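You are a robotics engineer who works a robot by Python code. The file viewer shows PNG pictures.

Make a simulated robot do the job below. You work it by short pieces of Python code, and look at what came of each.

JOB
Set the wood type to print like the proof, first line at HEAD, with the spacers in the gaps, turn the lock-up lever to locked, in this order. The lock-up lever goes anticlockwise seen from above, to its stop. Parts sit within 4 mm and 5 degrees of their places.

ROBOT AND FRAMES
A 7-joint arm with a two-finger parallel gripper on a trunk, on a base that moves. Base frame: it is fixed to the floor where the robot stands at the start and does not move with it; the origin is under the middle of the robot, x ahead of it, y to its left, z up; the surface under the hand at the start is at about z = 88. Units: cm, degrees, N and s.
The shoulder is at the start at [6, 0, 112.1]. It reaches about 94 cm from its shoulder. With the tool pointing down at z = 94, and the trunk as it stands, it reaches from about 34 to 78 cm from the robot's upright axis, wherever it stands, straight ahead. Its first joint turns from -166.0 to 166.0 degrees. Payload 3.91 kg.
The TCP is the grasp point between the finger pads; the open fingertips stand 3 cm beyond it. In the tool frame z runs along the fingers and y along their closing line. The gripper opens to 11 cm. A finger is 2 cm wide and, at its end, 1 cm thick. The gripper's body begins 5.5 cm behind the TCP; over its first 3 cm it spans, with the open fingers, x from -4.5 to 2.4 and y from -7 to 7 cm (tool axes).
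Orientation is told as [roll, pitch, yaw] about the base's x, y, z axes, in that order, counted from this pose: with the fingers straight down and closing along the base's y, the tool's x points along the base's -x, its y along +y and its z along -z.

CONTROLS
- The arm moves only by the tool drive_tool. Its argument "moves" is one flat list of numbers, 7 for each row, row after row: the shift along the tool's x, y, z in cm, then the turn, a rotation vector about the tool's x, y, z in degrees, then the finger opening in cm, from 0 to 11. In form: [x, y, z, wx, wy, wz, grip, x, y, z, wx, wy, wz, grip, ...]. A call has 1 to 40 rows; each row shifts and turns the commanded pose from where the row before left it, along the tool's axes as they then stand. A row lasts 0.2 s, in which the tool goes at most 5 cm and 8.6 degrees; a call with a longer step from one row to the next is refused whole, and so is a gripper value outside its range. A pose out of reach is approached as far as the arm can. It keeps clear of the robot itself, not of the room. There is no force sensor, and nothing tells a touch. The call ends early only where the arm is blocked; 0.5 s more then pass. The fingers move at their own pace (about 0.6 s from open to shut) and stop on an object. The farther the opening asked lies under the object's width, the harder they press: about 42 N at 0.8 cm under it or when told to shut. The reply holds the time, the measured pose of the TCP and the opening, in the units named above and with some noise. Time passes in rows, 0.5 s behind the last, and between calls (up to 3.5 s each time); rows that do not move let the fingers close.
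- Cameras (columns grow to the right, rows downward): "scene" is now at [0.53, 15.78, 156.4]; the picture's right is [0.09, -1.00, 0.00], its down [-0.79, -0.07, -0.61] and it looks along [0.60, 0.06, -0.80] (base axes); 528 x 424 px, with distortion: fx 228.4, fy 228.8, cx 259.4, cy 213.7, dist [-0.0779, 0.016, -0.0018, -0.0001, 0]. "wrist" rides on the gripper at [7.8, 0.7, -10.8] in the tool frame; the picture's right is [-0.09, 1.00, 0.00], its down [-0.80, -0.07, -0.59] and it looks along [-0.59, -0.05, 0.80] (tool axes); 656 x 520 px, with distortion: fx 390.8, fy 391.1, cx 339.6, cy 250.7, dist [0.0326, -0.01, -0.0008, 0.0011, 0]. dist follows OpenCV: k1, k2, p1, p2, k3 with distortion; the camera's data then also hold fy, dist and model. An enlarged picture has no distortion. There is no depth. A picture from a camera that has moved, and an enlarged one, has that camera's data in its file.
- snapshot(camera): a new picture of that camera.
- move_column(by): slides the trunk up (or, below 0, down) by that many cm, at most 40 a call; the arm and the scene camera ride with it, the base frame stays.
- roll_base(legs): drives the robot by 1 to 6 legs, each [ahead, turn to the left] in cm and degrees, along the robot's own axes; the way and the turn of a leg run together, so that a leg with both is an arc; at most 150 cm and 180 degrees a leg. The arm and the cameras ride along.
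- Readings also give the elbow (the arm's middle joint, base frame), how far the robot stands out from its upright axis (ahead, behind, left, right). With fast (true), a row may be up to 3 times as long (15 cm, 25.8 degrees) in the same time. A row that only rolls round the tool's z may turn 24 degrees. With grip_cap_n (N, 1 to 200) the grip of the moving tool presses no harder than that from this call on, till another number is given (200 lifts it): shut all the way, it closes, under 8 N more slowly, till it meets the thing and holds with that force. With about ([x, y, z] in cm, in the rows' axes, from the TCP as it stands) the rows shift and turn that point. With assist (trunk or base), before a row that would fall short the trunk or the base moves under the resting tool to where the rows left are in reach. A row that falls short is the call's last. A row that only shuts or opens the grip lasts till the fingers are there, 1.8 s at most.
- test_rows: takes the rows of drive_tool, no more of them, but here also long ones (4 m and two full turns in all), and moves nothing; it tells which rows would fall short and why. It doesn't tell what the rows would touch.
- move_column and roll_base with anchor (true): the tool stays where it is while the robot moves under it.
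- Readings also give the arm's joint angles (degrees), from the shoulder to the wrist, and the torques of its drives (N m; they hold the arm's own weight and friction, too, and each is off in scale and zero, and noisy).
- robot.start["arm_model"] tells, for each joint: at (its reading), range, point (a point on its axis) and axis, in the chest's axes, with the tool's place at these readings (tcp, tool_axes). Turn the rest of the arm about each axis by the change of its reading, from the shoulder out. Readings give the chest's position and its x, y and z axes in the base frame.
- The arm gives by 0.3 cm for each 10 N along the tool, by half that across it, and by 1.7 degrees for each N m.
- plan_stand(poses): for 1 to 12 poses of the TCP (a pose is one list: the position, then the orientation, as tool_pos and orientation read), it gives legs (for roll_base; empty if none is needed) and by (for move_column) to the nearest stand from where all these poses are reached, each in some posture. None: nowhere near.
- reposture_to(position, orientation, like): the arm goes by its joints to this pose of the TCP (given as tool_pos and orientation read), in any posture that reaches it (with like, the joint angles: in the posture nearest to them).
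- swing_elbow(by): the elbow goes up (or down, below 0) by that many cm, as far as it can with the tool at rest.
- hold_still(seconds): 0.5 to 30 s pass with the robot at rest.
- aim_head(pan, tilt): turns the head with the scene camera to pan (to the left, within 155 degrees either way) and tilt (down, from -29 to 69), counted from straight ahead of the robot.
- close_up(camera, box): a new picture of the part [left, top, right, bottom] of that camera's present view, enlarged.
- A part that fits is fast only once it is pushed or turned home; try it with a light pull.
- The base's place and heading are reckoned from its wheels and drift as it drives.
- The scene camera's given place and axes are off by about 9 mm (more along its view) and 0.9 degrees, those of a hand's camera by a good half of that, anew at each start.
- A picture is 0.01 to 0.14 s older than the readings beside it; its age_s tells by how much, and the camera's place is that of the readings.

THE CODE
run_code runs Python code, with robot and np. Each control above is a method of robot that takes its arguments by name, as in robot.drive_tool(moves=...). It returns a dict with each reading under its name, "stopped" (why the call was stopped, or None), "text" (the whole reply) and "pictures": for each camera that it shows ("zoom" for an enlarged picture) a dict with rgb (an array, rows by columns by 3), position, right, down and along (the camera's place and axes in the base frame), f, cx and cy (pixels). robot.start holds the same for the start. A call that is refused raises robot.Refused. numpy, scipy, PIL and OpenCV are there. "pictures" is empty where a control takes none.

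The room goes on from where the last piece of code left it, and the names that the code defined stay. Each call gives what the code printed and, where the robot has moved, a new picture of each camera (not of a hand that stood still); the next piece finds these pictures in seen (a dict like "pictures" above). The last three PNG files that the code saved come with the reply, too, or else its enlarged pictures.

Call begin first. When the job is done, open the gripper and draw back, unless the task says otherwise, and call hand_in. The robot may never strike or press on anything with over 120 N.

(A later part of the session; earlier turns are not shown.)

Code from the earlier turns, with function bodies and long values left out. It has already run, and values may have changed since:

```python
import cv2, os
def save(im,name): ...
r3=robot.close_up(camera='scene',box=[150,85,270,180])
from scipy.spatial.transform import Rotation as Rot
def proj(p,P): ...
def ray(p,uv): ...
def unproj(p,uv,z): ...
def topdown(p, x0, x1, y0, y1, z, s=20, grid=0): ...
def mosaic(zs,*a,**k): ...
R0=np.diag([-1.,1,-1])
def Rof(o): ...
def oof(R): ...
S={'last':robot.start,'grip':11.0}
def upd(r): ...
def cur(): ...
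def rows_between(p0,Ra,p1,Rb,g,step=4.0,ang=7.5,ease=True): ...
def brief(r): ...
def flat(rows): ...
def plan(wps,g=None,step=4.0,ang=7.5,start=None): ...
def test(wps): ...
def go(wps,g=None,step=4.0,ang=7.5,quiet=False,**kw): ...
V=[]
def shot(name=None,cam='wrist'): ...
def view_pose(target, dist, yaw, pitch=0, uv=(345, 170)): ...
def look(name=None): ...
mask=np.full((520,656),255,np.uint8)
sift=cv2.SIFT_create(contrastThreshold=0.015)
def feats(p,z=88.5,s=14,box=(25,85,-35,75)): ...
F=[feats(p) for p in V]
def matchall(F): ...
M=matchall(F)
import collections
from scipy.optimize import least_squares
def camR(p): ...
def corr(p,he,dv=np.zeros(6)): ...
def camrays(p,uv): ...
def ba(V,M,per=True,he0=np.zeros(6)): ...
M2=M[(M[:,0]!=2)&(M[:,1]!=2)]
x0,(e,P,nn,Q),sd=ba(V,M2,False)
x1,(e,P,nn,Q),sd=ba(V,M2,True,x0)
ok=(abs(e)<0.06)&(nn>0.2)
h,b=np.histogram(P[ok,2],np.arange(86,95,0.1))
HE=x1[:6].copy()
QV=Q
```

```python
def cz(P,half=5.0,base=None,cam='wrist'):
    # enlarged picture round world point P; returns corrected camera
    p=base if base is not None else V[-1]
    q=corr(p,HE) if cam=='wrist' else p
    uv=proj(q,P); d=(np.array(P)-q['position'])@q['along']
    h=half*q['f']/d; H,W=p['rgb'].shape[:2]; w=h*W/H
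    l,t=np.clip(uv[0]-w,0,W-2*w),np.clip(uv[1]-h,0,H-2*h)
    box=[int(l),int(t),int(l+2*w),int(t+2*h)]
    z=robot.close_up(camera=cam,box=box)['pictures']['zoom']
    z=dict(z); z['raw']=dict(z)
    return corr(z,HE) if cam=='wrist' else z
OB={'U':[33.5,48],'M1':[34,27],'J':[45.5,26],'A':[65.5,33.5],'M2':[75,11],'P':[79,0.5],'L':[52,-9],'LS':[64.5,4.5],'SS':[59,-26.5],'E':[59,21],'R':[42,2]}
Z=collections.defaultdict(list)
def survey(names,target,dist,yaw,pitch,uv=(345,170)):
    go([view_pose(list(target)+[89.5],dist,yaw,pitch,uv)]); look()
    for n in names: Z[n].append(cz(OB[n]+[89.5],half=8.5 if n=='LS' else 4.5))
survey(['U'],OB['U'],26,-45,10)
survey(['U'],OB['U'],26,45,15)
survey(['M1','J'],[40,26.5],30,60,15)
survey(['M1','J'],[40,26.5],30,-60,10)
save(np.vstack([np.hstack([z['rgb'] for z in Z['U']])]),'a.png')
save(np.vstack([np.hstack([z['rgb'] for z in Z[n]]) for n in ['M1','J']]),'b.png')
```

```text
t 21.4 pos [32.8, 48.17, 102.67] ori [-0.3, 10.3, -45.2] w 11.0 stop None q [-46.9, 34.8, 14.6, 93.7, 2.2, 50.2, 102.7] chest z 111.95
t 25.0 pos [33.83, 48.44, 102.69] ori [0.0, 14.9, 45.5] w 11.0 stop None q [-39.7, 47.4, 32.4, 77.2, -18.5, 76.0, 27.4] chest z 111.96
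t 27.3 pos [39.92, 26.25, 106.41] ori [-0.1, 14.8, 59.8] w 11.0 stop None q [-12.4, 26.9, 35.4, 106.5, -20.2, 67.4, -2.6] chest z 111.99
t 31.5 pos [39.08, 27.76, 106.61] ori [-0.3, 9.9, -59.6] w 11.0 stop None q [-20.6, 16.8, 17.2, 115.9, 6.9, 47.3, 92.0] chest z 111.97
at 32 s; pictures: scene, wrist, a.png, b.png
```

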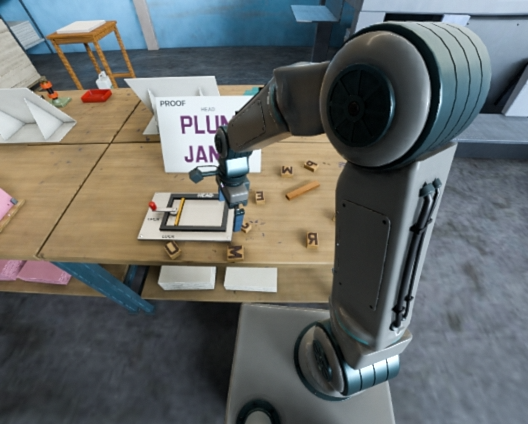

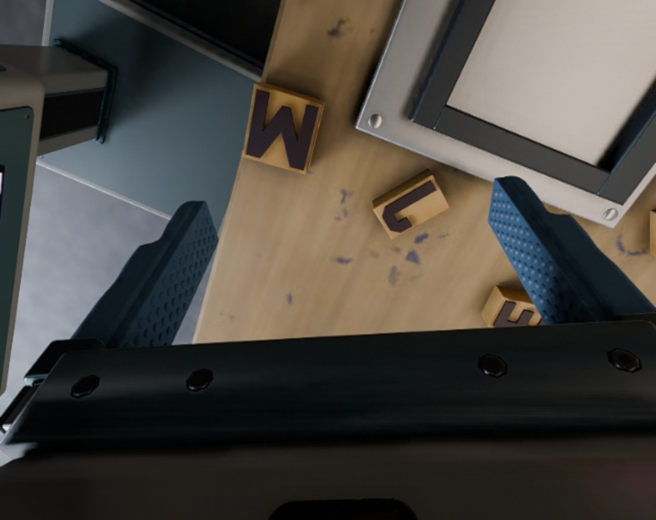

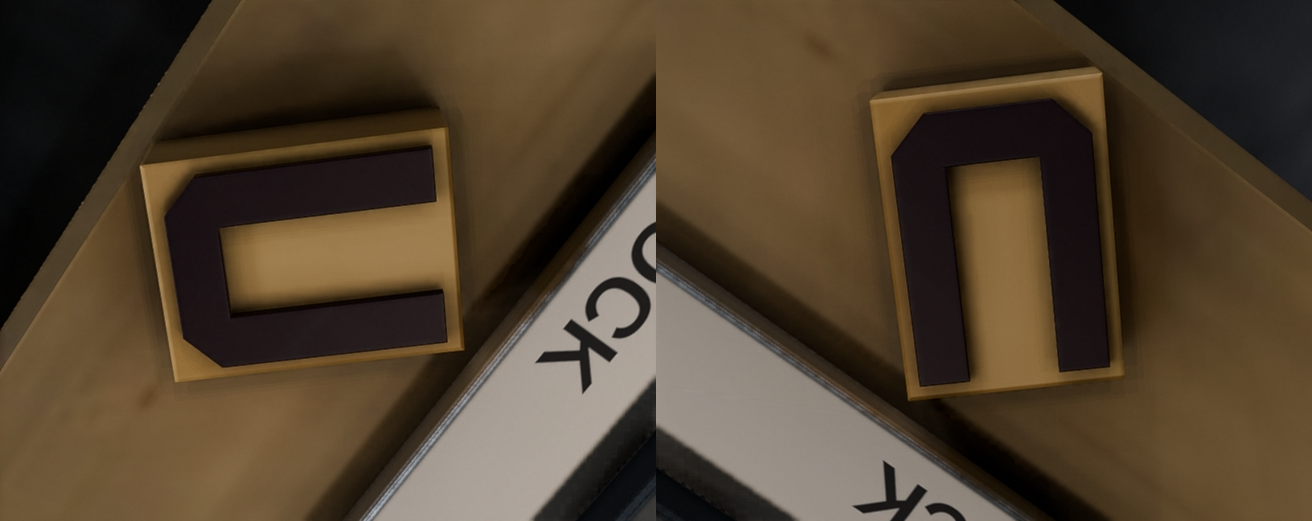

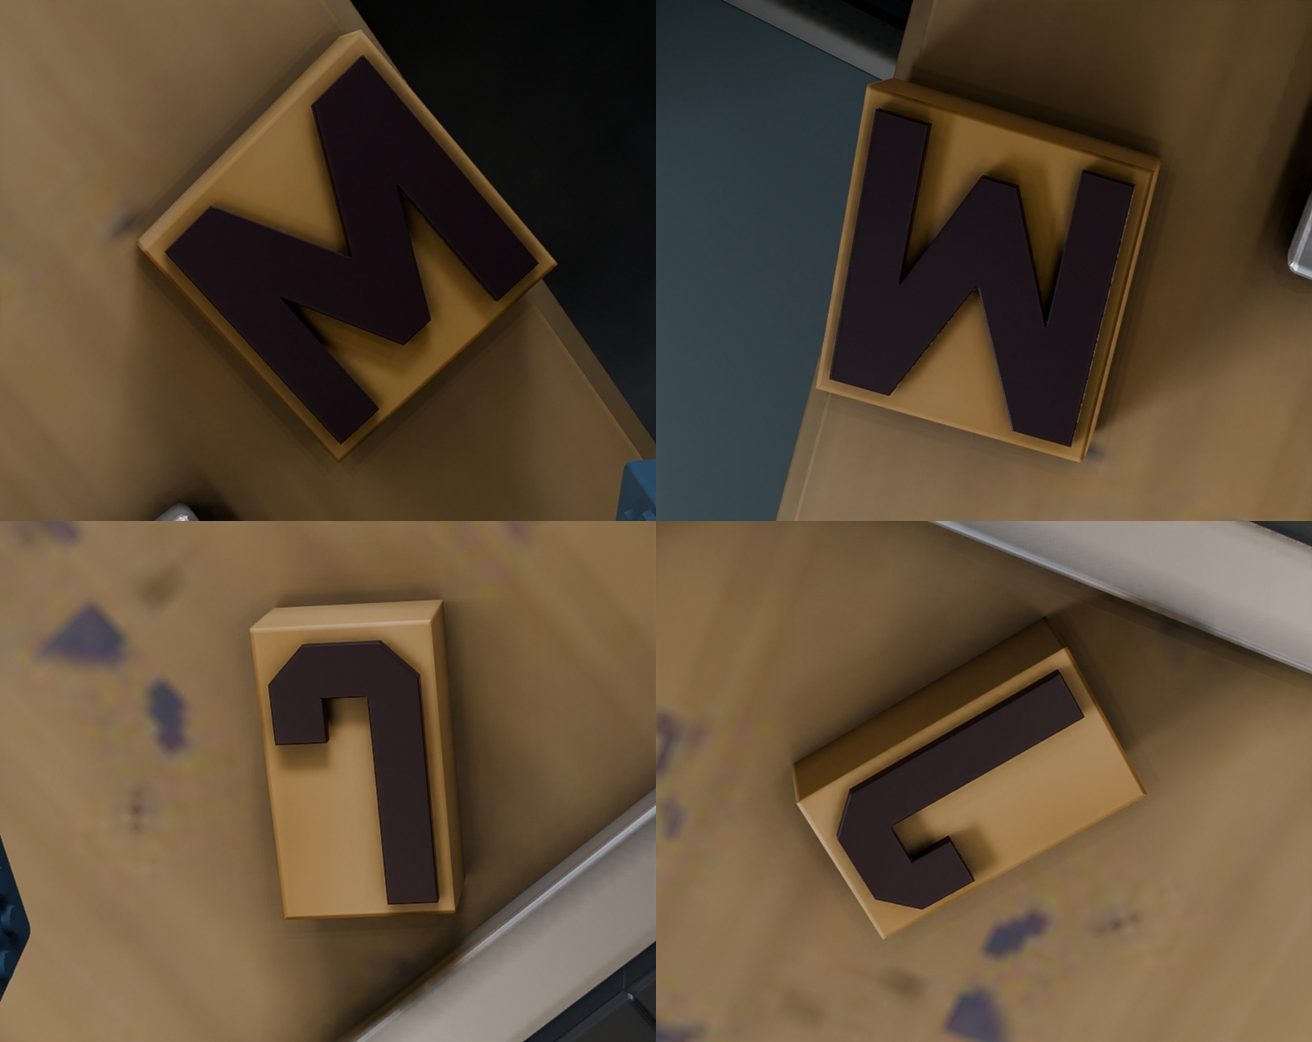

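```python
def tri(ps,uvs):
    A=np.zeros((3,3));b=np.zeros(3);L=[]
    for p,uv in zip(ps,uvs):
        d=ray(p,uv)[0];d/=np.linalg.norm(d);Mx=np.eye(3)-np.outer(d,d);A+=Mx;b+=Mx@p['position'];L.append((Mx,p['position']))
    X=np.linalg.solve(A,b);return X,max(np.linalg.norm(m@(X-c)) for m,c in L)
def rect(C):
    # C: corners bottom-left, top-left, top-right, bottom-right as seen from above
    C=np.array(C)[:,:2];up=(C[1]-C[0]+C[2]-C[3])/2;rt=(C[3]-C[0]+C[2]-C[1])/2
    v=up+np.array([-rt[1],rt[0]])
    return dict(c=C.mean(0).round(2),yaw=round(np.degrees(np.arctan2(v[1],v[0])),1),h=round(np.linalg.norm(up),2),w=round(np.linalg.norm(rt),2))
cor={'U':[[(140,165),(449,126),(464,350),(175,382)],[(447,71),(468,377),(252,401),(214,99)]],
'M1':[[(339,461),(139,245),(357,37),(557,264)],[(505,168),(427,462),(160,388),(211,85)]],
'J':[[(434,101),(455,391),(285,398),(250,109)],[(142,283),(411,127),(491,274),(227,418)]]}
for n,(a,b) in cor.items():
    T=[tri(Z[n],[u,v]) for u,v in zip(a,b)]; print(n,[(t[0].round(2),round(t[1],2)) for t in T],rect([t[0] for t in T]))
print(tri(Z['J'],[(438,381),(401,149)]),tri(Z['J'],[(388,382),(428,195)]),tri(Z['U'],[(432,146),(453,366)]))
print('J foot',tri(Z['J'],[(443,79),(137,244)]))
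survey(['A'],[63,33],30,-30,0)
survey(['A'],[63,33],30,60,5)
survey(['L'],OB['L'],28,60,10)
survey(['L'],OB['L'],28,-50,5)
save(np.vstack([np.hstack([z['rgb'] for z in Z[n]]) for n in ['A','L']]),'b.png')
```

```text
U [(array([29.91, 47.36, 90.31]), np.float64(0.02)), (array([33.37, 51.05, 90.19]), np.float64(0.02)), (array([36.1 , 48.48, 90.35]), np.float64(0.01)), (array([32.66, 44.8 , 90.35]), np.float64(0.02))] {'c': array([33.01, 47.92]), 'yaw': np.float64(46.9), 'h': np.float64(5.04), 'w': np.float64(3.75)}
M1 [(array([35.88, 29.8 , 90.56]), np.float64(0.2)), (array([36.71, 24.83, 90.58]), np.float64(0.16)), (array([32.19, 24.14, 91.01]), np.float64(0.1)), (array([31.28, 28.95, 90.85]), np.float64(0.14))] {'c': array([34.01, 26.93]), 'yaw': np.float64(-80.1), 'h': np.float64(4.97), 'w': np.float64(4.63)}
J [(array([42.25, 24.7 , 90.98]), np.float64(0.17)), (array([44.89, 28.84, 90.82]), np.float64(0.15)), (array([47.37, 27.31, 90.79]), np.float64(0.15)), (array([44.75, 23.13, 90.83]), np.float64(0.15))] {'c': array([44.82, 25.99]), 'yaw': np.float64(57.8), 'h': np.float64(4.92), 'w': np.float64(2.94)}
(array([44.93557238, 28.49350505, 90.97173618]), np.float64(0.11098769851025765)) (array([45.67986275, 28.03559414, 90.97084882]), np.float64(0.14545799107116028)) (array([33.34485677, 50.66413748, 90.4323698 ]), np.float64(0.0022133238280379114))
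J foot (array([42.29887387, 24.65661309, 88.87885195]), np.float64(0.16504733542692418))
t 34.0 pos [58.68, 35.03, 106.12] ori [0.6, -0.1, -30.2] w 11.0 stop None q [-25.5, 45.3, 14.7, 67.8, -11.1, 67.8, 70.3] chest z 111.97
t 37.7 pos [61.3, 30.4, 106.3] ori [-0.1, 5.2, 60.1] w 11.0 stop None q [-13.9, 50.8, 32.2, 62.8, -27.3, 77.9, -16.1] chest z 112.05
t 40.9 pos [51.31, -10.11, 104.63] ori [0.2, 9.7, 59.8] w 11.0 stop None q [32.6, 26.9, 30.3, 107.5, -26.6, 56.5, -48.0] chest z 112.04
t 45.1 pos [50.24, -7.28, 104.2] ori [-0.1, 5.1, -50.0] w 11.0 stop None q [20.8, 22.9, 12.3, 110.3, -2.1, 51.2, 42.2] chest z 112.0
at 46 s; pictures: scene, wrist, b.png
```

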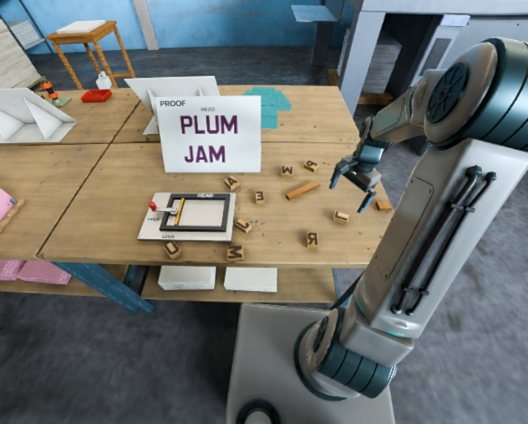

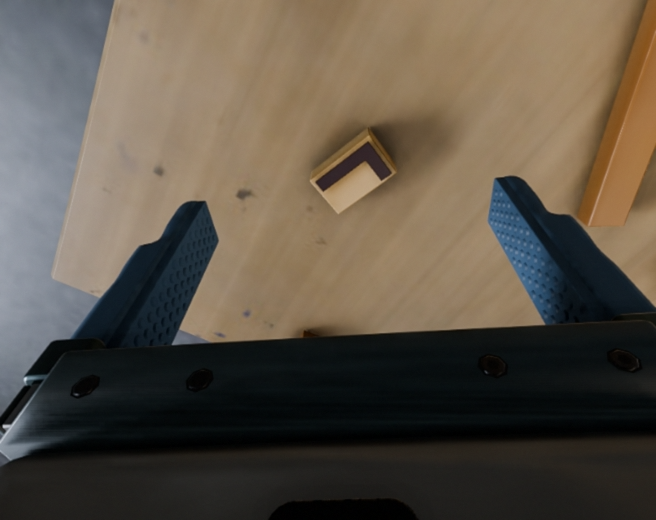

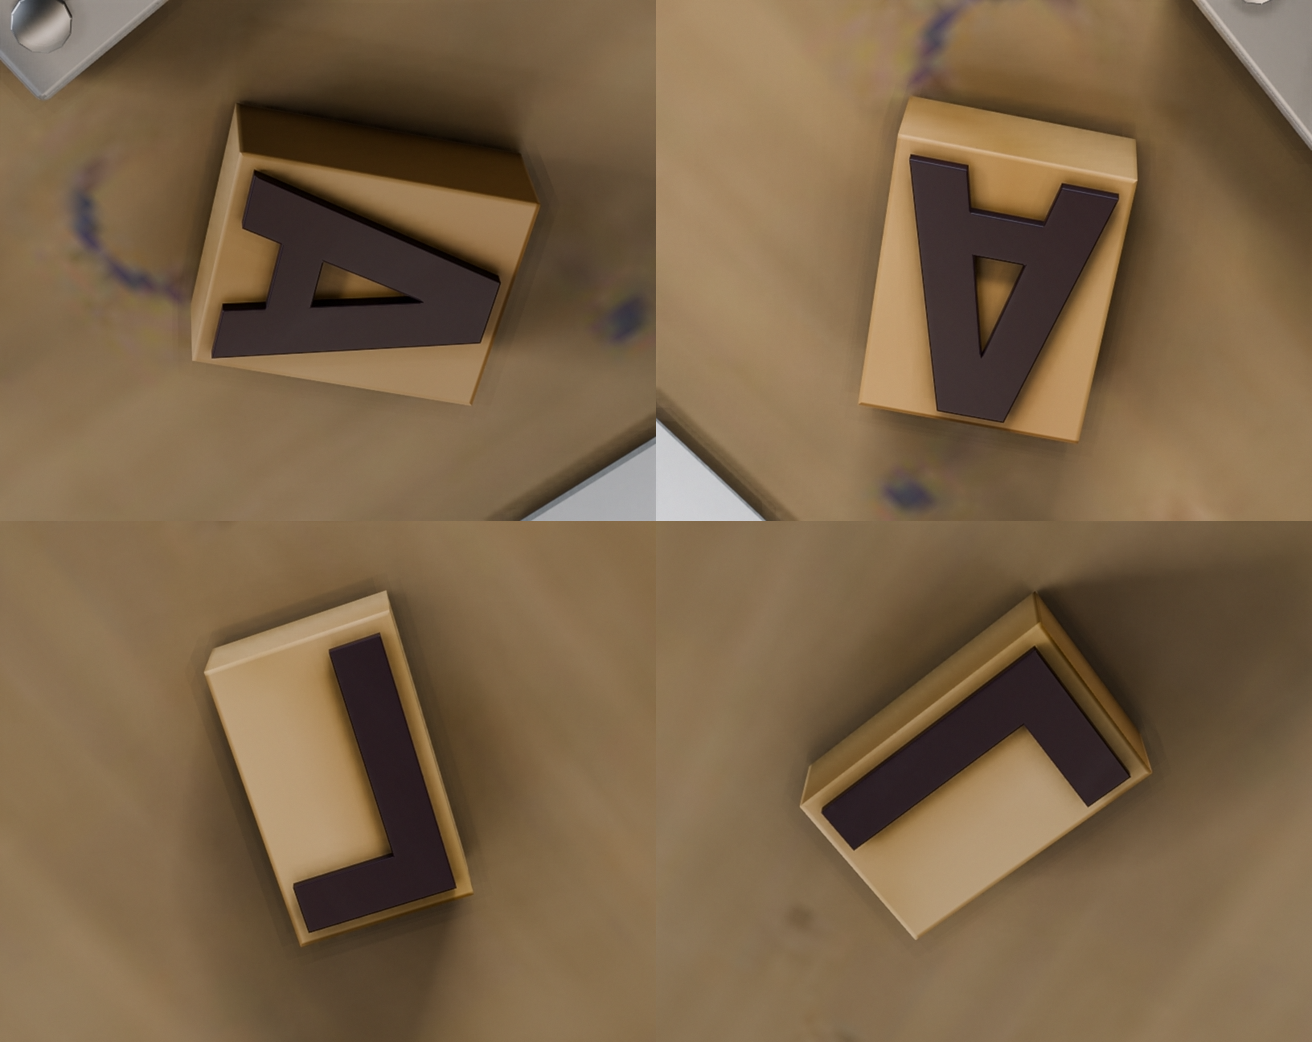

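```python
cor.update({'A':[[(241,153),(540,204),(471,405),(192,360)],[(481,181),(423,442),(203,404),(242,135)]],
'L':[[(301,425),(204,151),(390,88),(473,372)],[(496,251),(261,418),(144,284),(384,101)]]})
for n in ['A','L']:
    a,b=cor[n]
    T=[tri(Z[n],[u,v]) for u,v in zip(a,b)]; print(n,[(t[0].round(2),round(t[1],2)) for t in T],rect([t[0] for t in T]))
print('A foot',tri(Z['A'],[(237,103),(480,139)]),tri(Z['A'],[(255,177),(462,197)]))
survey(['SS'],OB['SS'],26,-50,0,(345,220))
survey(['SS'],OB['SS'],26,30,0,(345,220))
survey(['LS'],OB['LS'],32,30,0)
survey(['LS'],OB['LS'],32,-50,0)
save(np.vstack([np.hstack([z['rgb'] for z in Z[n]]) for n in ['SS','LS']]),'b.png')
```

```text
A [(array([62.49, 33.52, 90.33]), np.float64(0.1)), (array([66.07, 37.  , 90.3 ]), np.float64(0.11)), (array([68.81, 34.17, 90.33]), np.float64(0.1)), (array([65.22, 30.68, 90.32]), np.float64(0.09))] {'c': array([65.65, 33.84]), 'yaw': np.float64(44.1), 'h': np.float64(5.0), 'w': np.float64(3.94)}
L [(array([53.96, -7.05, 90.28]), np.float64(0.01)), (array([ 52.52, -11.86,  90.28]), np.float64(0.02)), (array([ 49.47, -10.95,  90.28]), np.float64(0.01)), (array([50.94, -6.15, 90.26]), np.float64(0.01))] {'c': array([51.72, -9.  ]), 'yaw': np.float64(-106.7), 'h': np.float64(5.01), 'w': np.float64(3.16)}
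A foot (array([62.48153919, 33.51799074, 88.32211899]), np.float64(0.10812509157208591)) (array([62.87245827, 33.51298474, 90.52688925]), np.float64(0.11294955892666712))
t 47.0 pos [55.4, -22.09, 100.71] ori [0.0, 0.1, -49.6] w 11.0 stop None q [29.2, 35.4, 7.2, 95.0, -5.5, 50.0, 29.8] chest z 112.0
t 50.3 pos [53.7, -29.09, 100.81] ori [0.1, -0.1, 29.7] w 11.0 stop None q [49.2, 40.0, 26.1, 90.9, -20.3, 53.9, -46.0] chest z 112.0
t 53.2 pos [59.74, 1.74, 107.87] ori [-0.1, 0.0, 30.1] w 11.0 stop None q [19.5, 32.3, 30.2, 92.1, -18.1, 60.5, -14.3] chest z 112.04
t 56.4 pos [60.76, 8.89, 107.43] ori [-0.2, 0.0, -49.8] w 11.0 stop None q [-0.4, 32.5, 12.6, 88.3, -7.9, 60.2, 65.1] chest z 112.01
at 57 s; pictures: scene, wrist, b.png
```

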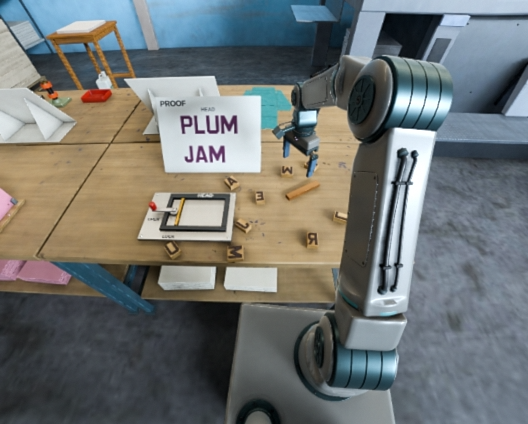

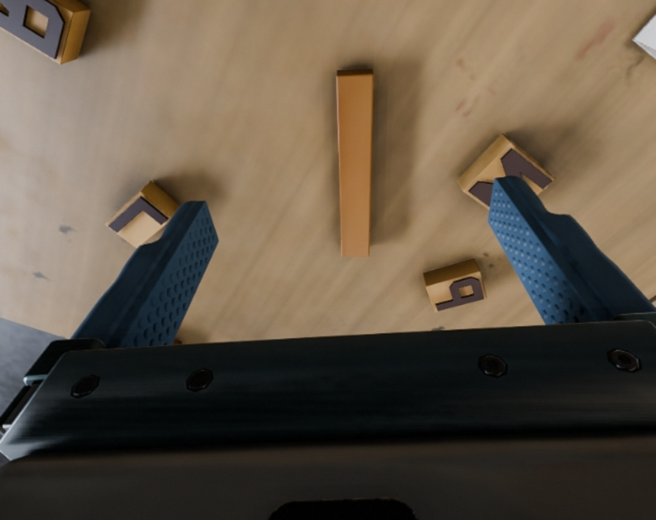

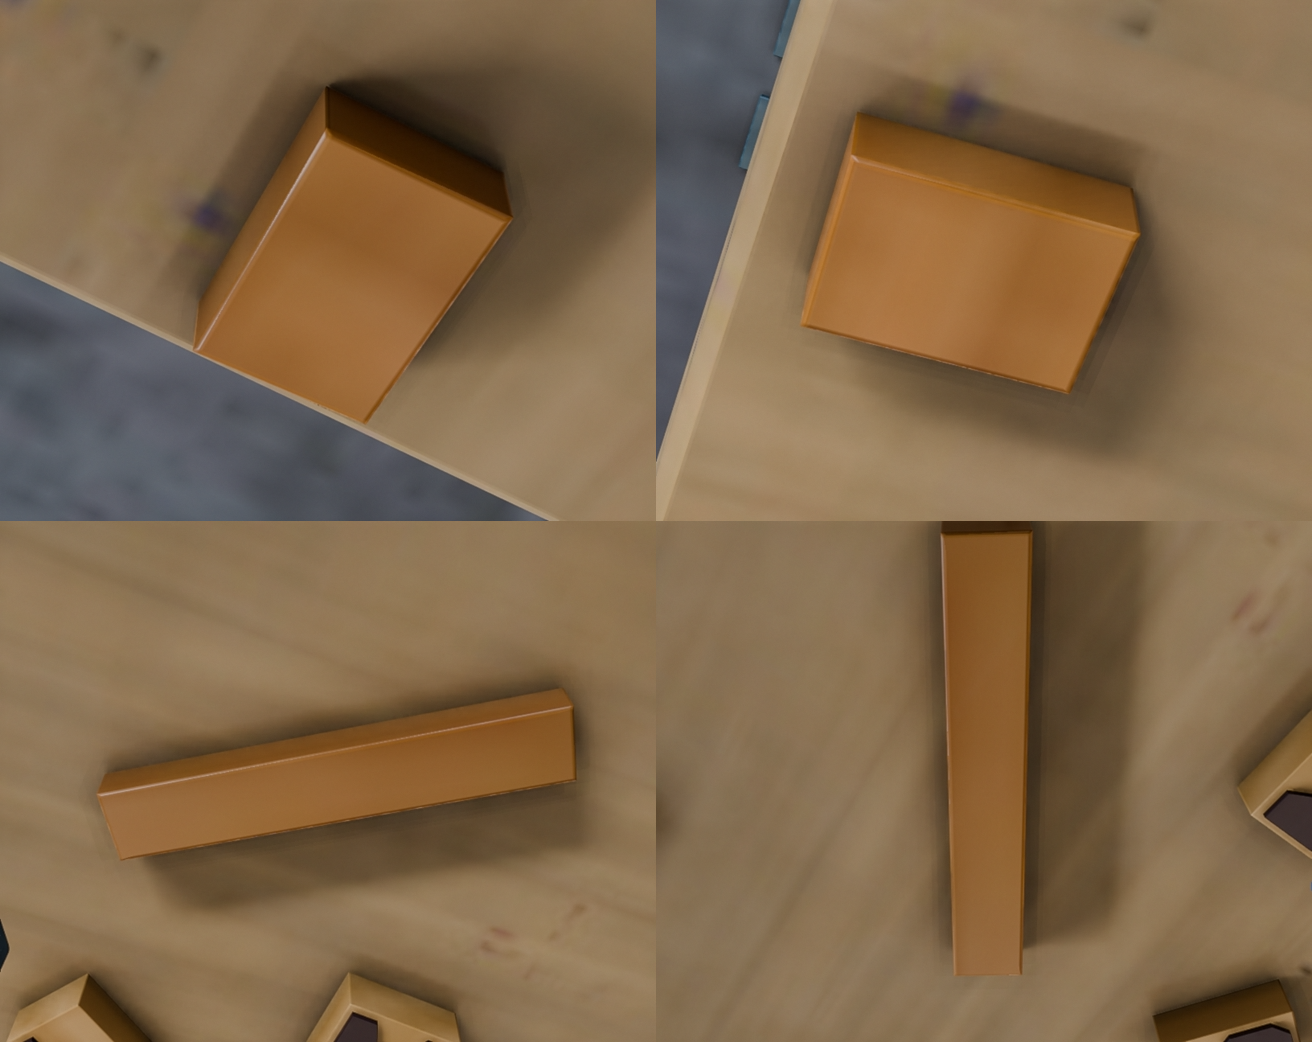

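```python
cor.update({'SS':[[(327,131),(194,350),(366,424),(513,218)],[(484,236),(195,158),(145,325),(414,393)]],
'LS':[[(572,186),(98,274),(121,339),(576,259)],[(285,12),(298,454),(366,454),(376,10)]]})
for n in ['SS','LS']:
    a,b=cor[n]
    T=[tri(Z[n],[u,v]) for u,v in zip(a,b)]; print(n,[(t[0].round(2),round(t[1],2)) for t in T],rect([t[0] for t in T]))
print('SS foot',tri(Z['SS'],[(328,87),(476,188)]))
survey(['P','M2'],[76,6],31,-25,0,(345,200))
survey(['P','M2'],[76,6],31,40,0,(345,200))
save(np.vstack([np.hstack([z['rgb'] for z in Z[n]]) for n in ['P','M2']]),'b.png')
```

```text
SS [(array([ 57.36, -24.41,  89.71]), np.float64(0.04)), (array([ 58.06, -29.4 ,  89.6 ]), np.float64(0.01)), (array([ 61.57, -28.94,  89.6 ]), np.float64(0.03)), (array([ 60.87, -23.93,  89.66]), np.float64(0.03))] {'c': array([ 59.46, -26.67]), 'yaw': np.float64(-81.2), 'h': np.float64(5.05), 'w': np.float64(3.54)}
LS [(array([58.92,  9.96, 90.08]), np.float64(0.0)), (array([67.85, -2.14, 90.21]), np.float64(0.03)), (array([69.86, -0.71, 90.17]), np.float64(0.06)), (array([60.89, 11.44, 90.08]), np.float64(0.03))] {'c': array([64.38,  4.64]), 'yaw': np.float64(-53.5), 'h': np.float64(15.07), 'w': np.float64(2.47)}
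SS foot (array([ 57.37749124, -24.4081573 ,  88.0713092 ]), np.float64(0.05558408997602889))
t 58.5 pos [69.43, 9.3, 106.02] ori [0.0, -0.3, -25.0] w 11.0 stop None q [0.4, 47.1, 16.5, 65.1, -12.9, 69.4, 40.6] chest z 112.02
t 61.4 pos [70.21, 1.36, 105.7] ori [0.1, -0.3, 40.1] w 11.0 stop None q [14.5, 49.8, 30.4, 64.8, -23.9, 71.0, -25.7] chest z 112.07
at 62 s; pictures: scene, wrist, b.png
```

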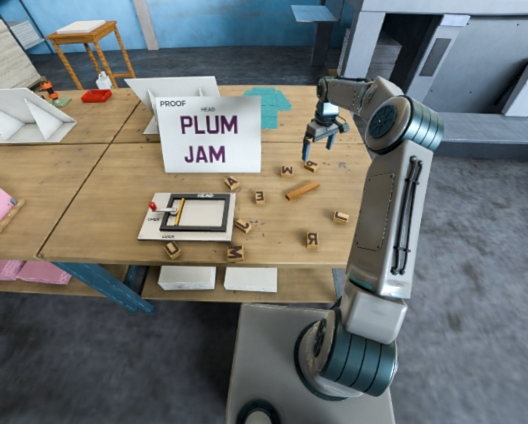

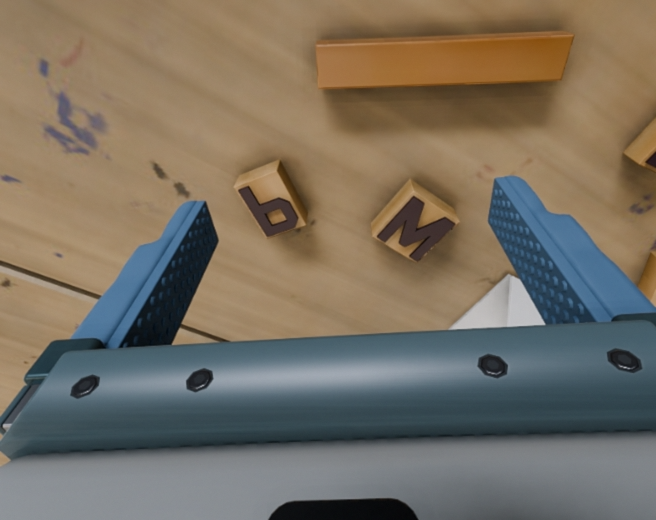

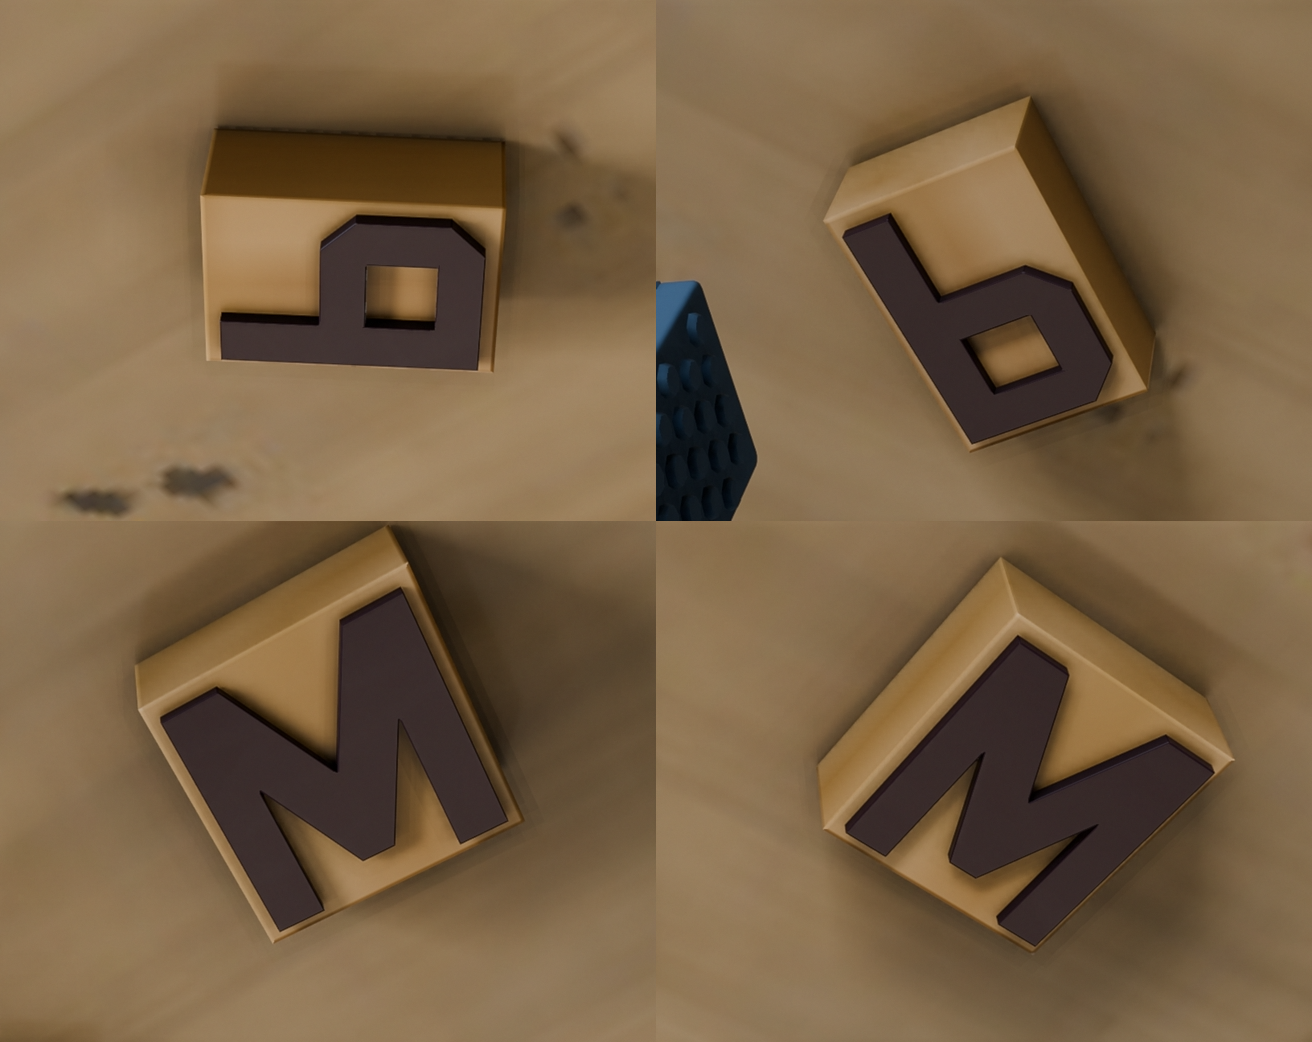

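```python
cor.update({'P':[[(201,195),(505,208),(493,372),(206,361)],[(360,147),(493,390),(314,452),(168,220)]],
'M2':[[(273,423),(139,187),(407,42),(524,300)],[(167,307),(362,94),(579,239),(378,431)]]})
for n in ['P','M2']:
    a,b=cor[n]
    T=[tri(Z[n],[u,v]) for u,v in zip(a,b)]; print(n,[(t[0].round(2),round(t[1],2)) for t in T],rect([t[0] for t in T]))
print('P foot',tri(Z['P'],[(216,127),(374,97)]),'face',tri(Z['P'],[(478,370),(316,443)]))
print(len(V))
VV=[V[i] for i in range(len(V)) if i!=2]
F=[feats(p,z=88.5,box=(25,92,-40,75)) for p in VV]; M=matchall(F); print(len(M))
x2,(e,P,nn,Q),sd=ba(VV,M,True,HE); print(x2[:6].round(2),np.median(abs(e)),sd.round(2)); print(x2[6:].reshape(-1,6).round(2))
ok=(abs(e)<0.04)&(nn>0.25)
h,b=np.histogram(P[ok,2],np.arange(86,95,0.1)); print([(round(float(bb),1),int(hh)) for bb,hh in zip(b,h) if hh>2])
```

```text
P [(array([76.38, -0.24, 90.23]), np.float64(0.04)), (array([79.09,  3.98, 90.24]), np.float64(0.04)), (array([82.12,  2.03, 90.21]), np.float64(0.04)), (array([79.37, -2.21, 90.23]), np.float64(0.03))] {'c': array([79.24,  0.89]), 'yaw': np.float64(57.1), 'h': np.float64(5.03), 'w': np.float64(3.59)}
M2 [(array([76.98,  8.88, 90.23]), np.float64(0.04)), (array([71.94,  8.89, 90.23]), np.float64(0.06)), (array([71.9 , 13.6 , 90.31]), np.float64(0.04)), (array([76.92, 13.62, 90.28]), np.float64(0.03))] {'c': array([74.44, 11.25]), 'yaw': np.float64(-179.7), 'h': np.float64(5.03), 'w': np.float64(4.72)}
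P foot (array([76.44176053, -0.25632291, 88.1395175 ]), np.float64(0.0491833890777412)) face (array([81.77274265,  1.92240075, 90.43632548]), np.float64(0.03829648485121676))
23
2642
[-0.16 -0.2  -0.1   0.28 -0.51 -0.22] 0.01149663626957955 [0.03 0.08 0.14 0.04 0.04 0.05]
[[ 0.   -0.03  0.   -0.02 -0.   -0.02]
 [ 0.09  0.03 -0.03 -0.02  0.05  0.01]
 [-0.08 -0.05  0.03  0.01  0.03  0.09]
 [ 0.1   0.02  0.01 -0.06  0.06 -0.14]
 [ 0.05  0.06  0.04 -0.03 -0.03 -0.01]
 [ 0.02 -0.07  0.01  0.06  0.03 -0.03]
 [-0.1   0.01 -0.03 -0.01 -0.13 -0.06]
 [ 0.02  0.07  0.04 -0.04  0.01  0.  ]
 [ 0.01  0.01  0.03  0.05  0.01 -0.01]
 [ 0.04 -0.03 -0.05 -0.04 -0.01  0.03]
 [-0.06  0.02 -0.    0.02  0.01 -0.08]
 [-0.07 -0.08 -0.04  0.14 -0.04 -0.01]
 [ 0.01 -0.02  0.02 -0.02 -0.04 -0.03]
 [-0.05  0.05 -0.03 -0.06 -0.04  0.02]
 [-0.02  0.04  0.04 -0.02  0.03  0.02]
 [ 0.07 -0.    0.05  0.    0.06  0.04]
 [-0.02  0.01 -0.11 -0.01 -0.04 -0.01]
 [ 0.01  0.01 -0.01 -0.02  0.    0.02]
 [-0.03 -0.02 -0.05  0.04 -0.08  0.05]
 [ 0.04 -0.04  0.06  0.03  0.03  0.04]
 [-0.01  0.05  0.01 -0.03  0.04  0.01]
 [-0.04 -0.06 -0.01  0.03  0.02  0.05]]
[(87.9, 35), (88.0, 309), (88.1, 501), (88.2, 20), (89.2, 27), (89.3, 191), (89.4, 28), (89.9, 4), (90.0, 16), (90.1, 22), (90.2, 50), (90.3, 39), (90.4, 23), (90.5, 9), (90.6, 40), (90.7, 300), (90.8, 10), (91.5, 4)]
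at 62 s; pictures: none, as the robot has not moved
```

```python
HE=x2[:6].copy()
go([([42,22,112],[0,0,-20])],g=11.0)
fv={}
fv[11]=look()
def grip(g,n=1,**kw):
    S['grip']=g
    r=upd(robot.drive_tool(moves=[0,0,0,0,0,0,g]*n,**kw)); return r
grip(5.0); fv[5]=look(); print(S['last']['width'])
ps=shot(cam='scene')
p,R=cur()
z1=cz(p+[0,0,-1],half=6,base=ps,cam='scene')
z2=robot.close_up(camera='wrist',box=[230,130,490,336])['pictures']['zoom']
fz5=z2
```

```text
t 64.3 pos [42.09, 22.07, 112.19] ori [-0.3, 0.0, -20.3] w 11.0 stop None q [-6.8, 12.2, 28.1, 112.0, -6.9, 57.6, 58.4] chest z 112.01
4.98
at 66 s; pictures: scene, wrist, 125_zoom.png, 126_zoom.png
```

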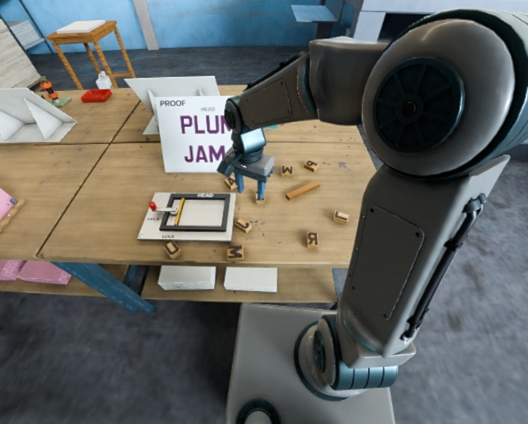

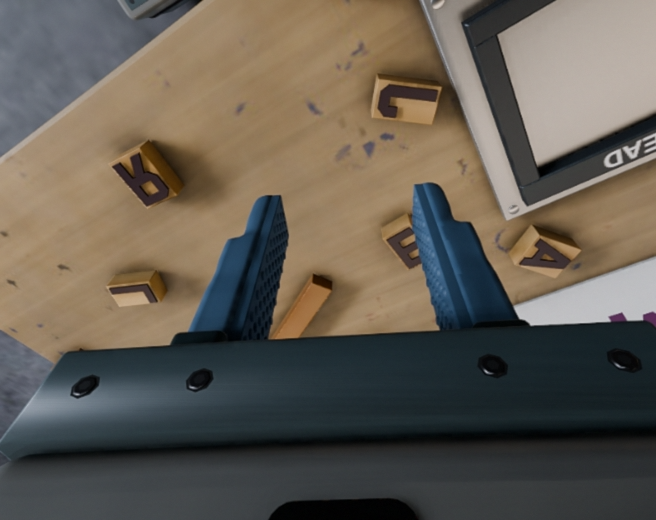

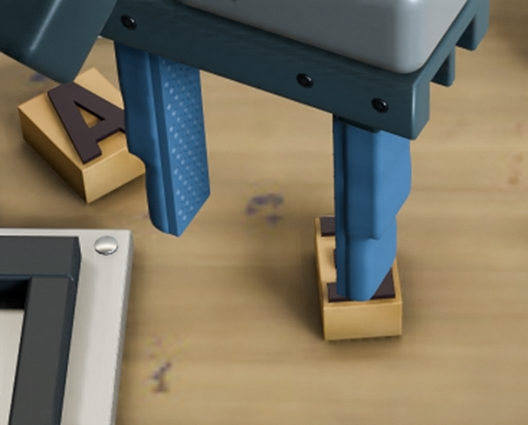

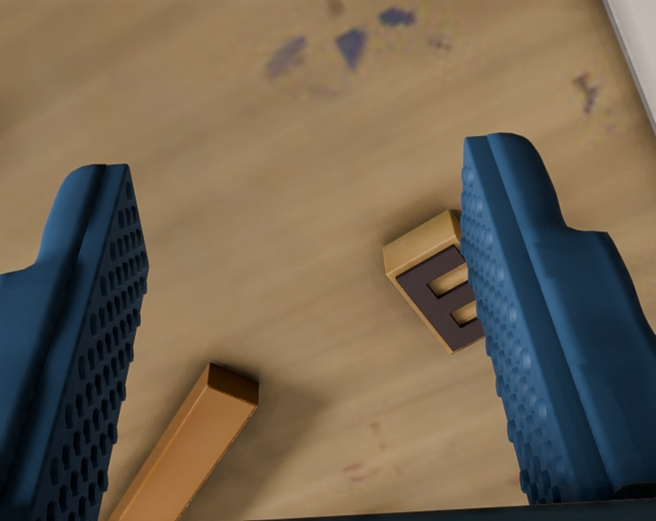

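```python
# nominal camera in tool frame, averaged
Cs=[];As=[]
for p in V:
    R=Rof(p['to']); Cs.append(R.T@(p['position']-p['tp'])); As.append(R.T@camR(p))
Cn=np.mean(Cs,0); An=Rot.from_matrix(As).mean().as_matrix(); print(Cn,np.std(Cs,0),An.T)
def toolcam(p):
    q=dict(p); q['position']=Cn.copy(); q['right'],q['down'],q['along']=An.T; return corr(q,HE)
def hit_y(q,uv,y):
    d=ray(q,uv)[0]; return q['position']+d*(y-q['position'][1])/d[1]
q=toolcam(fv[11]); print(q['position'])
print(hit_y(q,(205,201),-5.5),hit_y(q,(496,178),5.5),hit_y(q,(218,240),-5.5),hit_y(q,(488,220),5.5))
q5=toolcam(fz5)
print(hit_y(q5,(128,164),-2.5),hit_y(q5,(465,138),2.5),hit_y(q5,(149,265),-2.5))
def hit_z(q,uv,z):
    d=ray(q,uv)[0]; return q['position']+d*(z-q['position'][2])/d[2]
for uv in [(128,164),(465,138),(149,265),(75,170),(520,137)]: print(hit_z(q5,uv,3.0).round(2))
for uv in [(205,201),(496,178),(218,240),(488,220)]: print(hit_z(q,uv,3.0).round(2))
grip(11.0); look(); robot.close_up(camera='wrist',box=[160,180,260,260]); robot.close_up(camera='wrist',box=[460,160,560,240])
```

```text
[  7.83303947   0.72306102 -10.78722759] [0.08059631 0.13138107 0.07149532] [[-8.78981420e-02  9.96129360e-01  4.63179561e-04]
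 [-8.01085872e-01 -7.04111851e-02 -5.94393548e-01]
 [-5.92060252e-01 -5.26171351e-02  8.04174170e-01]]
[  8.06675107   0.57870368 -10.75229273]
[ 1.06106276 -5.5         2.780183  ] [1.32975463 5.5        2.30061083] [-0.80024702 -5.5         2.77483311] [-0.52333097  5.5         2.42226156]
[ 1.05025415 -2.5         2.82840577] [1.58504713 2.5        1.79968789] [-0.86504839 -2.5         2.87913063]
[ 0.96 -2.54  3.  ]
[0.97 2.68 3.  ]
[-0.94 -2.53  3.  ]
[ 0.93 -3.39  3.  ]
[0.91 3.52 3.  ]
[ 0.95 -5.6   3.  ]
[0.97 5.76 3.  ]
[-0.95 -5.6   3.  ]
[-0.9   5.72  3.  ]
at 67 s; pictures: scene, wrist, 131_zoom.png, 132_zoom.png
```

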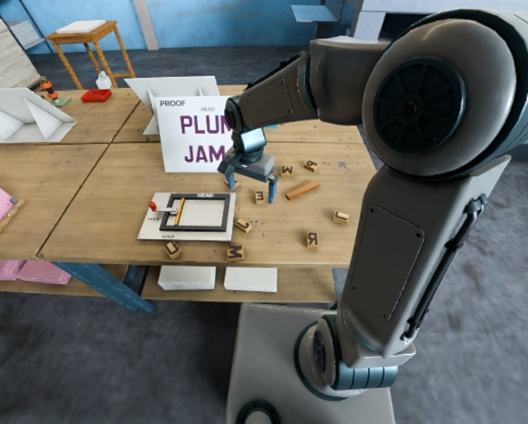

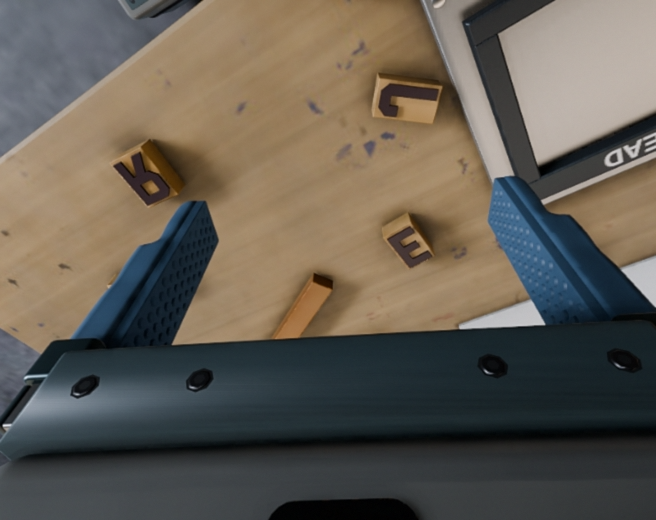

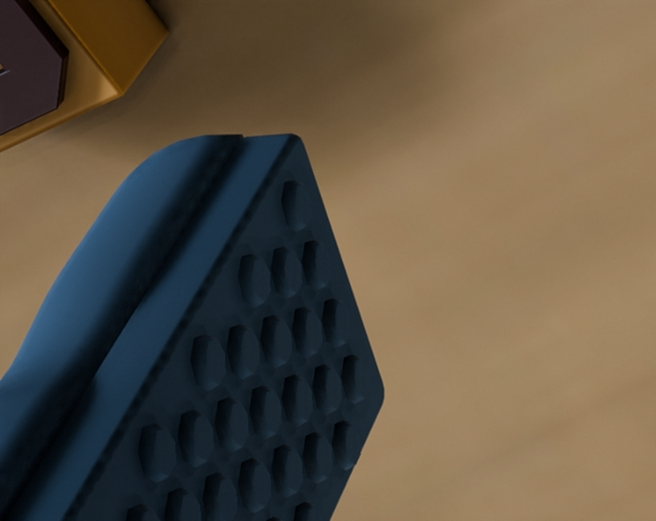

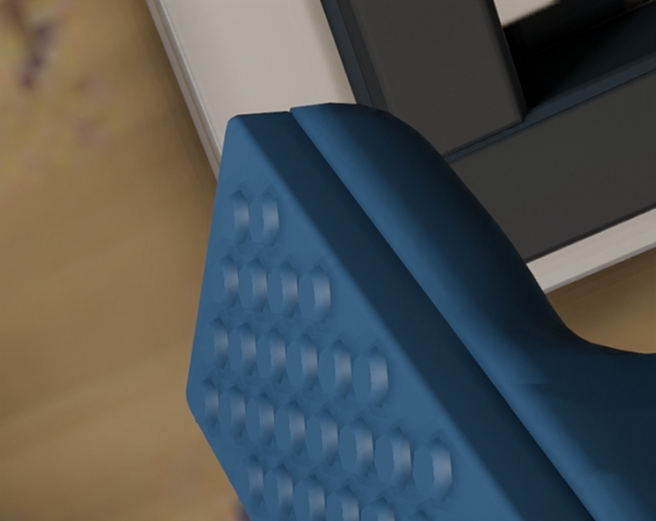

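```python
pz=r3['pictures']['zoom']
B=unproj(pz,[(77,388),(487,391)],88.1); print('card bottom',B.round(1),np.linalg.norm(B[0]-B[1]))
for z in [100,104,108,112]:
    T=unproj(pz,[(27,58),(487,59)],z); print(z,T.round(1),np.linalg.norm(T[0]-T[1]).round(1))
TH=4.8
def cf(u,v,z=0):  # chase frame: origin head-right inner corner, u toward foot(+ down), v toward left
    c,s=np.cos(np.radians(TH)),np.sin(np.radians(TH))
    return np.array([CO[0]-u*c-v*s,CO[1]-u*s+v*c,z])
CO=np.array([56.06,34.41])
def icf(P):
    P=np.asarray(P,float); c,s=np.cos(np.radians(TH)),np.sin(np.radians(TH)); d=P[...,:2]-CO
    return np.stack([-(d[...,0]*c+d[...,1]*s),-d[...,0]*s+d[...,1]*c],-1)
def chaseview(p,z,u0=-3,u1=16,v0=-3,v1=20,s=40,grid=1):
    H=int((u1-u0)*s);W=int((v1-v0)*s)
    U=u0+(np.arange(H)+.5)/s; Vv=v1-(np.arange(W)+.5)/s
    c,sn=np.cos(np.radians(TH)),np.sin(np.radians(TH))
    U,Vv=np.meshgrid(U,Vv,indexing='ij')
    P=np.stack([CO[0]-U*c-Vv*sn,CO[1]-U*sn+Vv*c,np.full_like(U,z)],-1)
    uv=proj(p,P).astype(np.float32)
    im=cv2.remap(np.ascontiguousarray(p['rgb']),uv[...,0],uv[...,1],cv2.INTER_CUBIC)
    im=(255*(im/255.)**0.7).astype(np.uint8)
    if grid:
        ov=im.copy()
        for u in np.arange(np.ceil(u0/grid)*grid,u1,grid):
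            r=int(round((u-u0)*s)); cv2.line(ov,(0,r),(W,r),(0,255,255),1)
            for I in (im,ov): cv2.putText(I,f'{u:g}',(2,r-2),0,0.4,(255,0,0),1)
        for v in np.arange(np.ceil(v0/grid)*grid,v1,grid):
            cc=int(round((v1-v)*s)); cv2.line(ov,(cc,0),(cc,H),(0,255,255),1)
            for I in (im,ov): cv2.putText(I,f'{v:g}',(cc+2,12),0,0.4,(255,0,0),1)
        im=cv2.addWeighted(im,0.75,ov,0.25,0)
    return im
go([view_pose(cf(6.4,7,90),28,94.8,22,(345,190))]); look()
c1=[cz(cf(u,v,90.3),half=2.5) for u,v in [(0,0),(12.8,0),(0,15.8),(12.8,15.8)]]
cw1=corr(V[-1],HE)
ims=[chaseview(c,90.65,u-2,u+2,v-2.5,v+2.5,s=110,grid=0.5) for c,(u,v) in zip(c1,[(0,0),(13,0),(0,16),(13,16)])]
save(np.vstack([np.hstack([ims[2],ims[0]]),np.hstack([ims[3],ims[1]])]),'a.png')
```

```text
card bottom [[71.5 64.4 88.1]
 [75.  22.2 88.1]] 42.30176156088843
100 [[115.8  82.4 100. ]
 [120.8  26.5 100. ]] 56.2
104 [[107.6  77.7 104. ]
 [112.3  25.7 104. ]] 52.2
108 [[ 99.5  72.9 108. ]
 [103.8  24.9 108. ]] 48.2
112 [[ 91.3  68.2 112. ]
 [ 95.2  24.2 112. ]] 44.2
t 71.1 pos [49.11, 41.33, 104.73] ori [0.2, 22.2, 94.9] w 10.98 stop None q [-29.2, 55.0, 41.0, 64.0, -44.3, 92.1, -26.1] chest z 111.94
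at 72 s; pictures: scene, wrist, a.png
```

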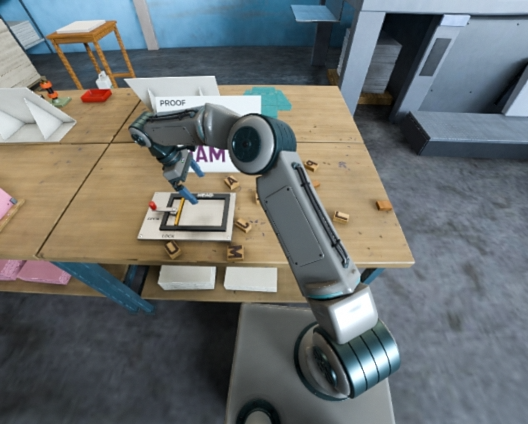

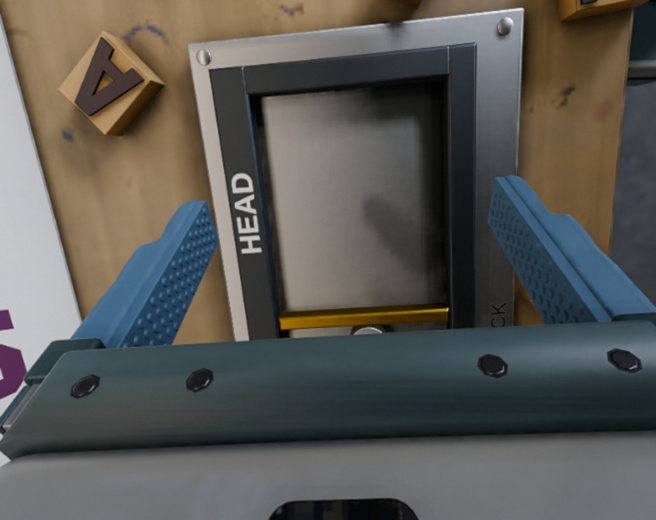

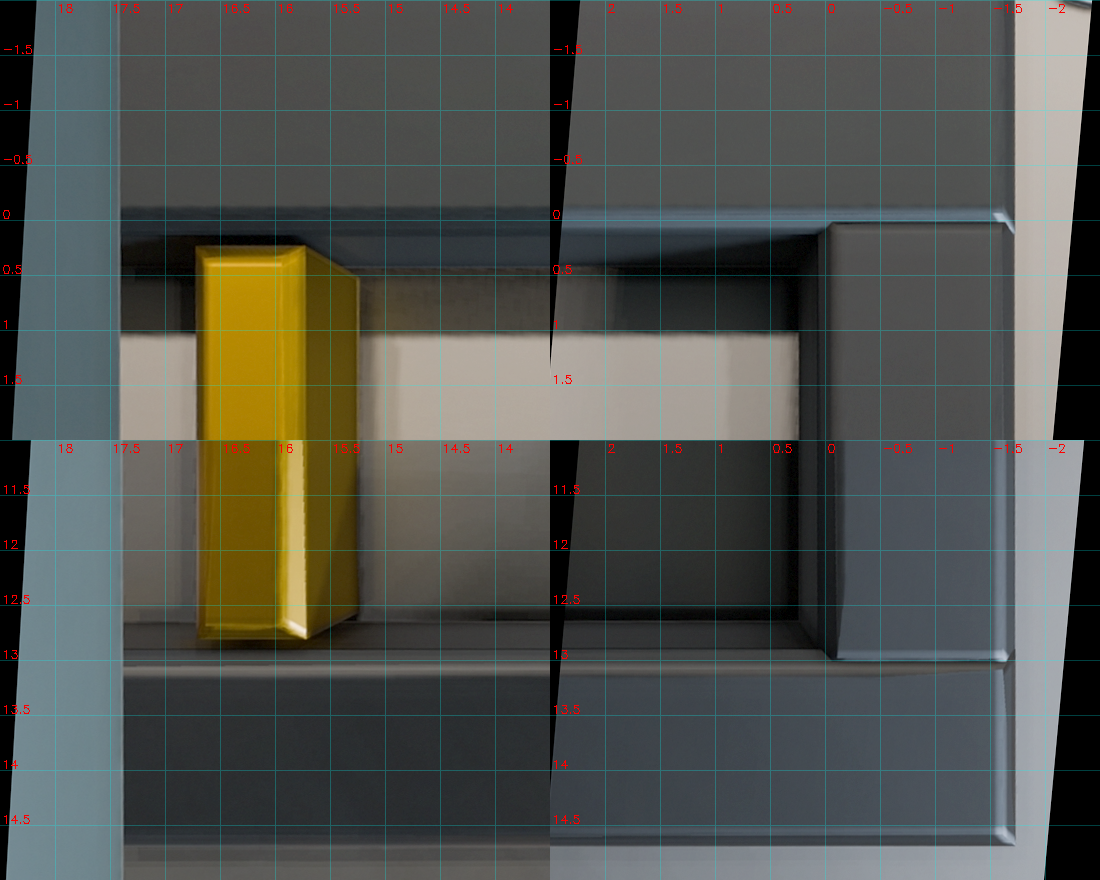

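```python
CO=cf(0.12,0.07)[:2]
PART={'P':dict(c=[79.24,0.89],yaw=57.1,l=5.0,w=3.55,h=2.2),'L':dict(c=[51.72,-9.0],yaw=-106.7,l=5.0,w=3.15,h=2.2),'U':dict(c=[33.01,47.92],yaw=46.9,l=5.0,w=3.72,h=2.2),
'M1':dict(c=[34.01,26.93],yaw=-80.1,l=5.0,w=4.7,h=2.2),'M2':dict(c=[74.44,11.25],yaw=-179.7,l=5.0,w=4.7,h=2.2),'J':dict(c=[44.82,25.99],yaw=57.8,l=5.0,w=2.97,h=2.2),
'A':dict(c=[65.65,33.84],yaw=44.1,l=5.0,w=3.93,h=2.2),'SS':dict(c=[59.46,-26.67],yaw=-81.2,l=5.0,w=3.52,h=1.6),'LS':dict(c=[64.38,4.64],yaw=36.5,l=2.4,w=15.07,h=2.0)}
def Ryp(yaw,pitch=0): return Rot.from_euler('z',yaw,degrees=True).as_matrix()@Rot.from_euler('y',pitch,degrees=True).as_matrix()@R0
for n,d in PART.items():
    y=(d['yaw']+90+180)%360-180
    print(n,round(y),test([(d['c']+[104],Ryp(y)),(d['c']+[92.5],Ryp(y))]))
for pt in [10,15,20]:
    print(pt,test([([76,2,104],Ryp(147,pt)),([78.6,1.3,91.8],Ryp(147,pt))]))
print(test([([47.5,60,104],Ryp(4.8)),([47.5,60,96],Ryp(4.8))]))
```

```text
P 147 would fall short: row 1 (row 1: the arm is stretched; short by 0.9 cm and 1.0 degrees; another posture of the arm reaches the last pose; with assist the robot looks for a place from which the rows are in reach)
L -17 every row is in reach
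U 137 every row is in reach
M1 10 every row is in reach
M2 -90 would fall short: row 1, 2 (row 1: joint 7 at its end (1 is at the shoulder); short by 9.7 cm and 44.0 degrees; another posture of the arm reaches the last pose; with assist the robot looks for a place from which the rows are in reach)
J 148 every row is in reach
A 134 every row is in reach
SS 9 every row is in reach
LS 126 every row is in reach
10 every row is in reach
15 every row is in reach
20 every row is in reach
would fall short: row 1 (row 1: the arm is stretched; short by 1.3 cm and 6.0 degrees; another posture of the arm reaches the last pose; with assist the robot looks for a place from which the rows are in reach)
at 72 s; pictures: scene, wrist
```

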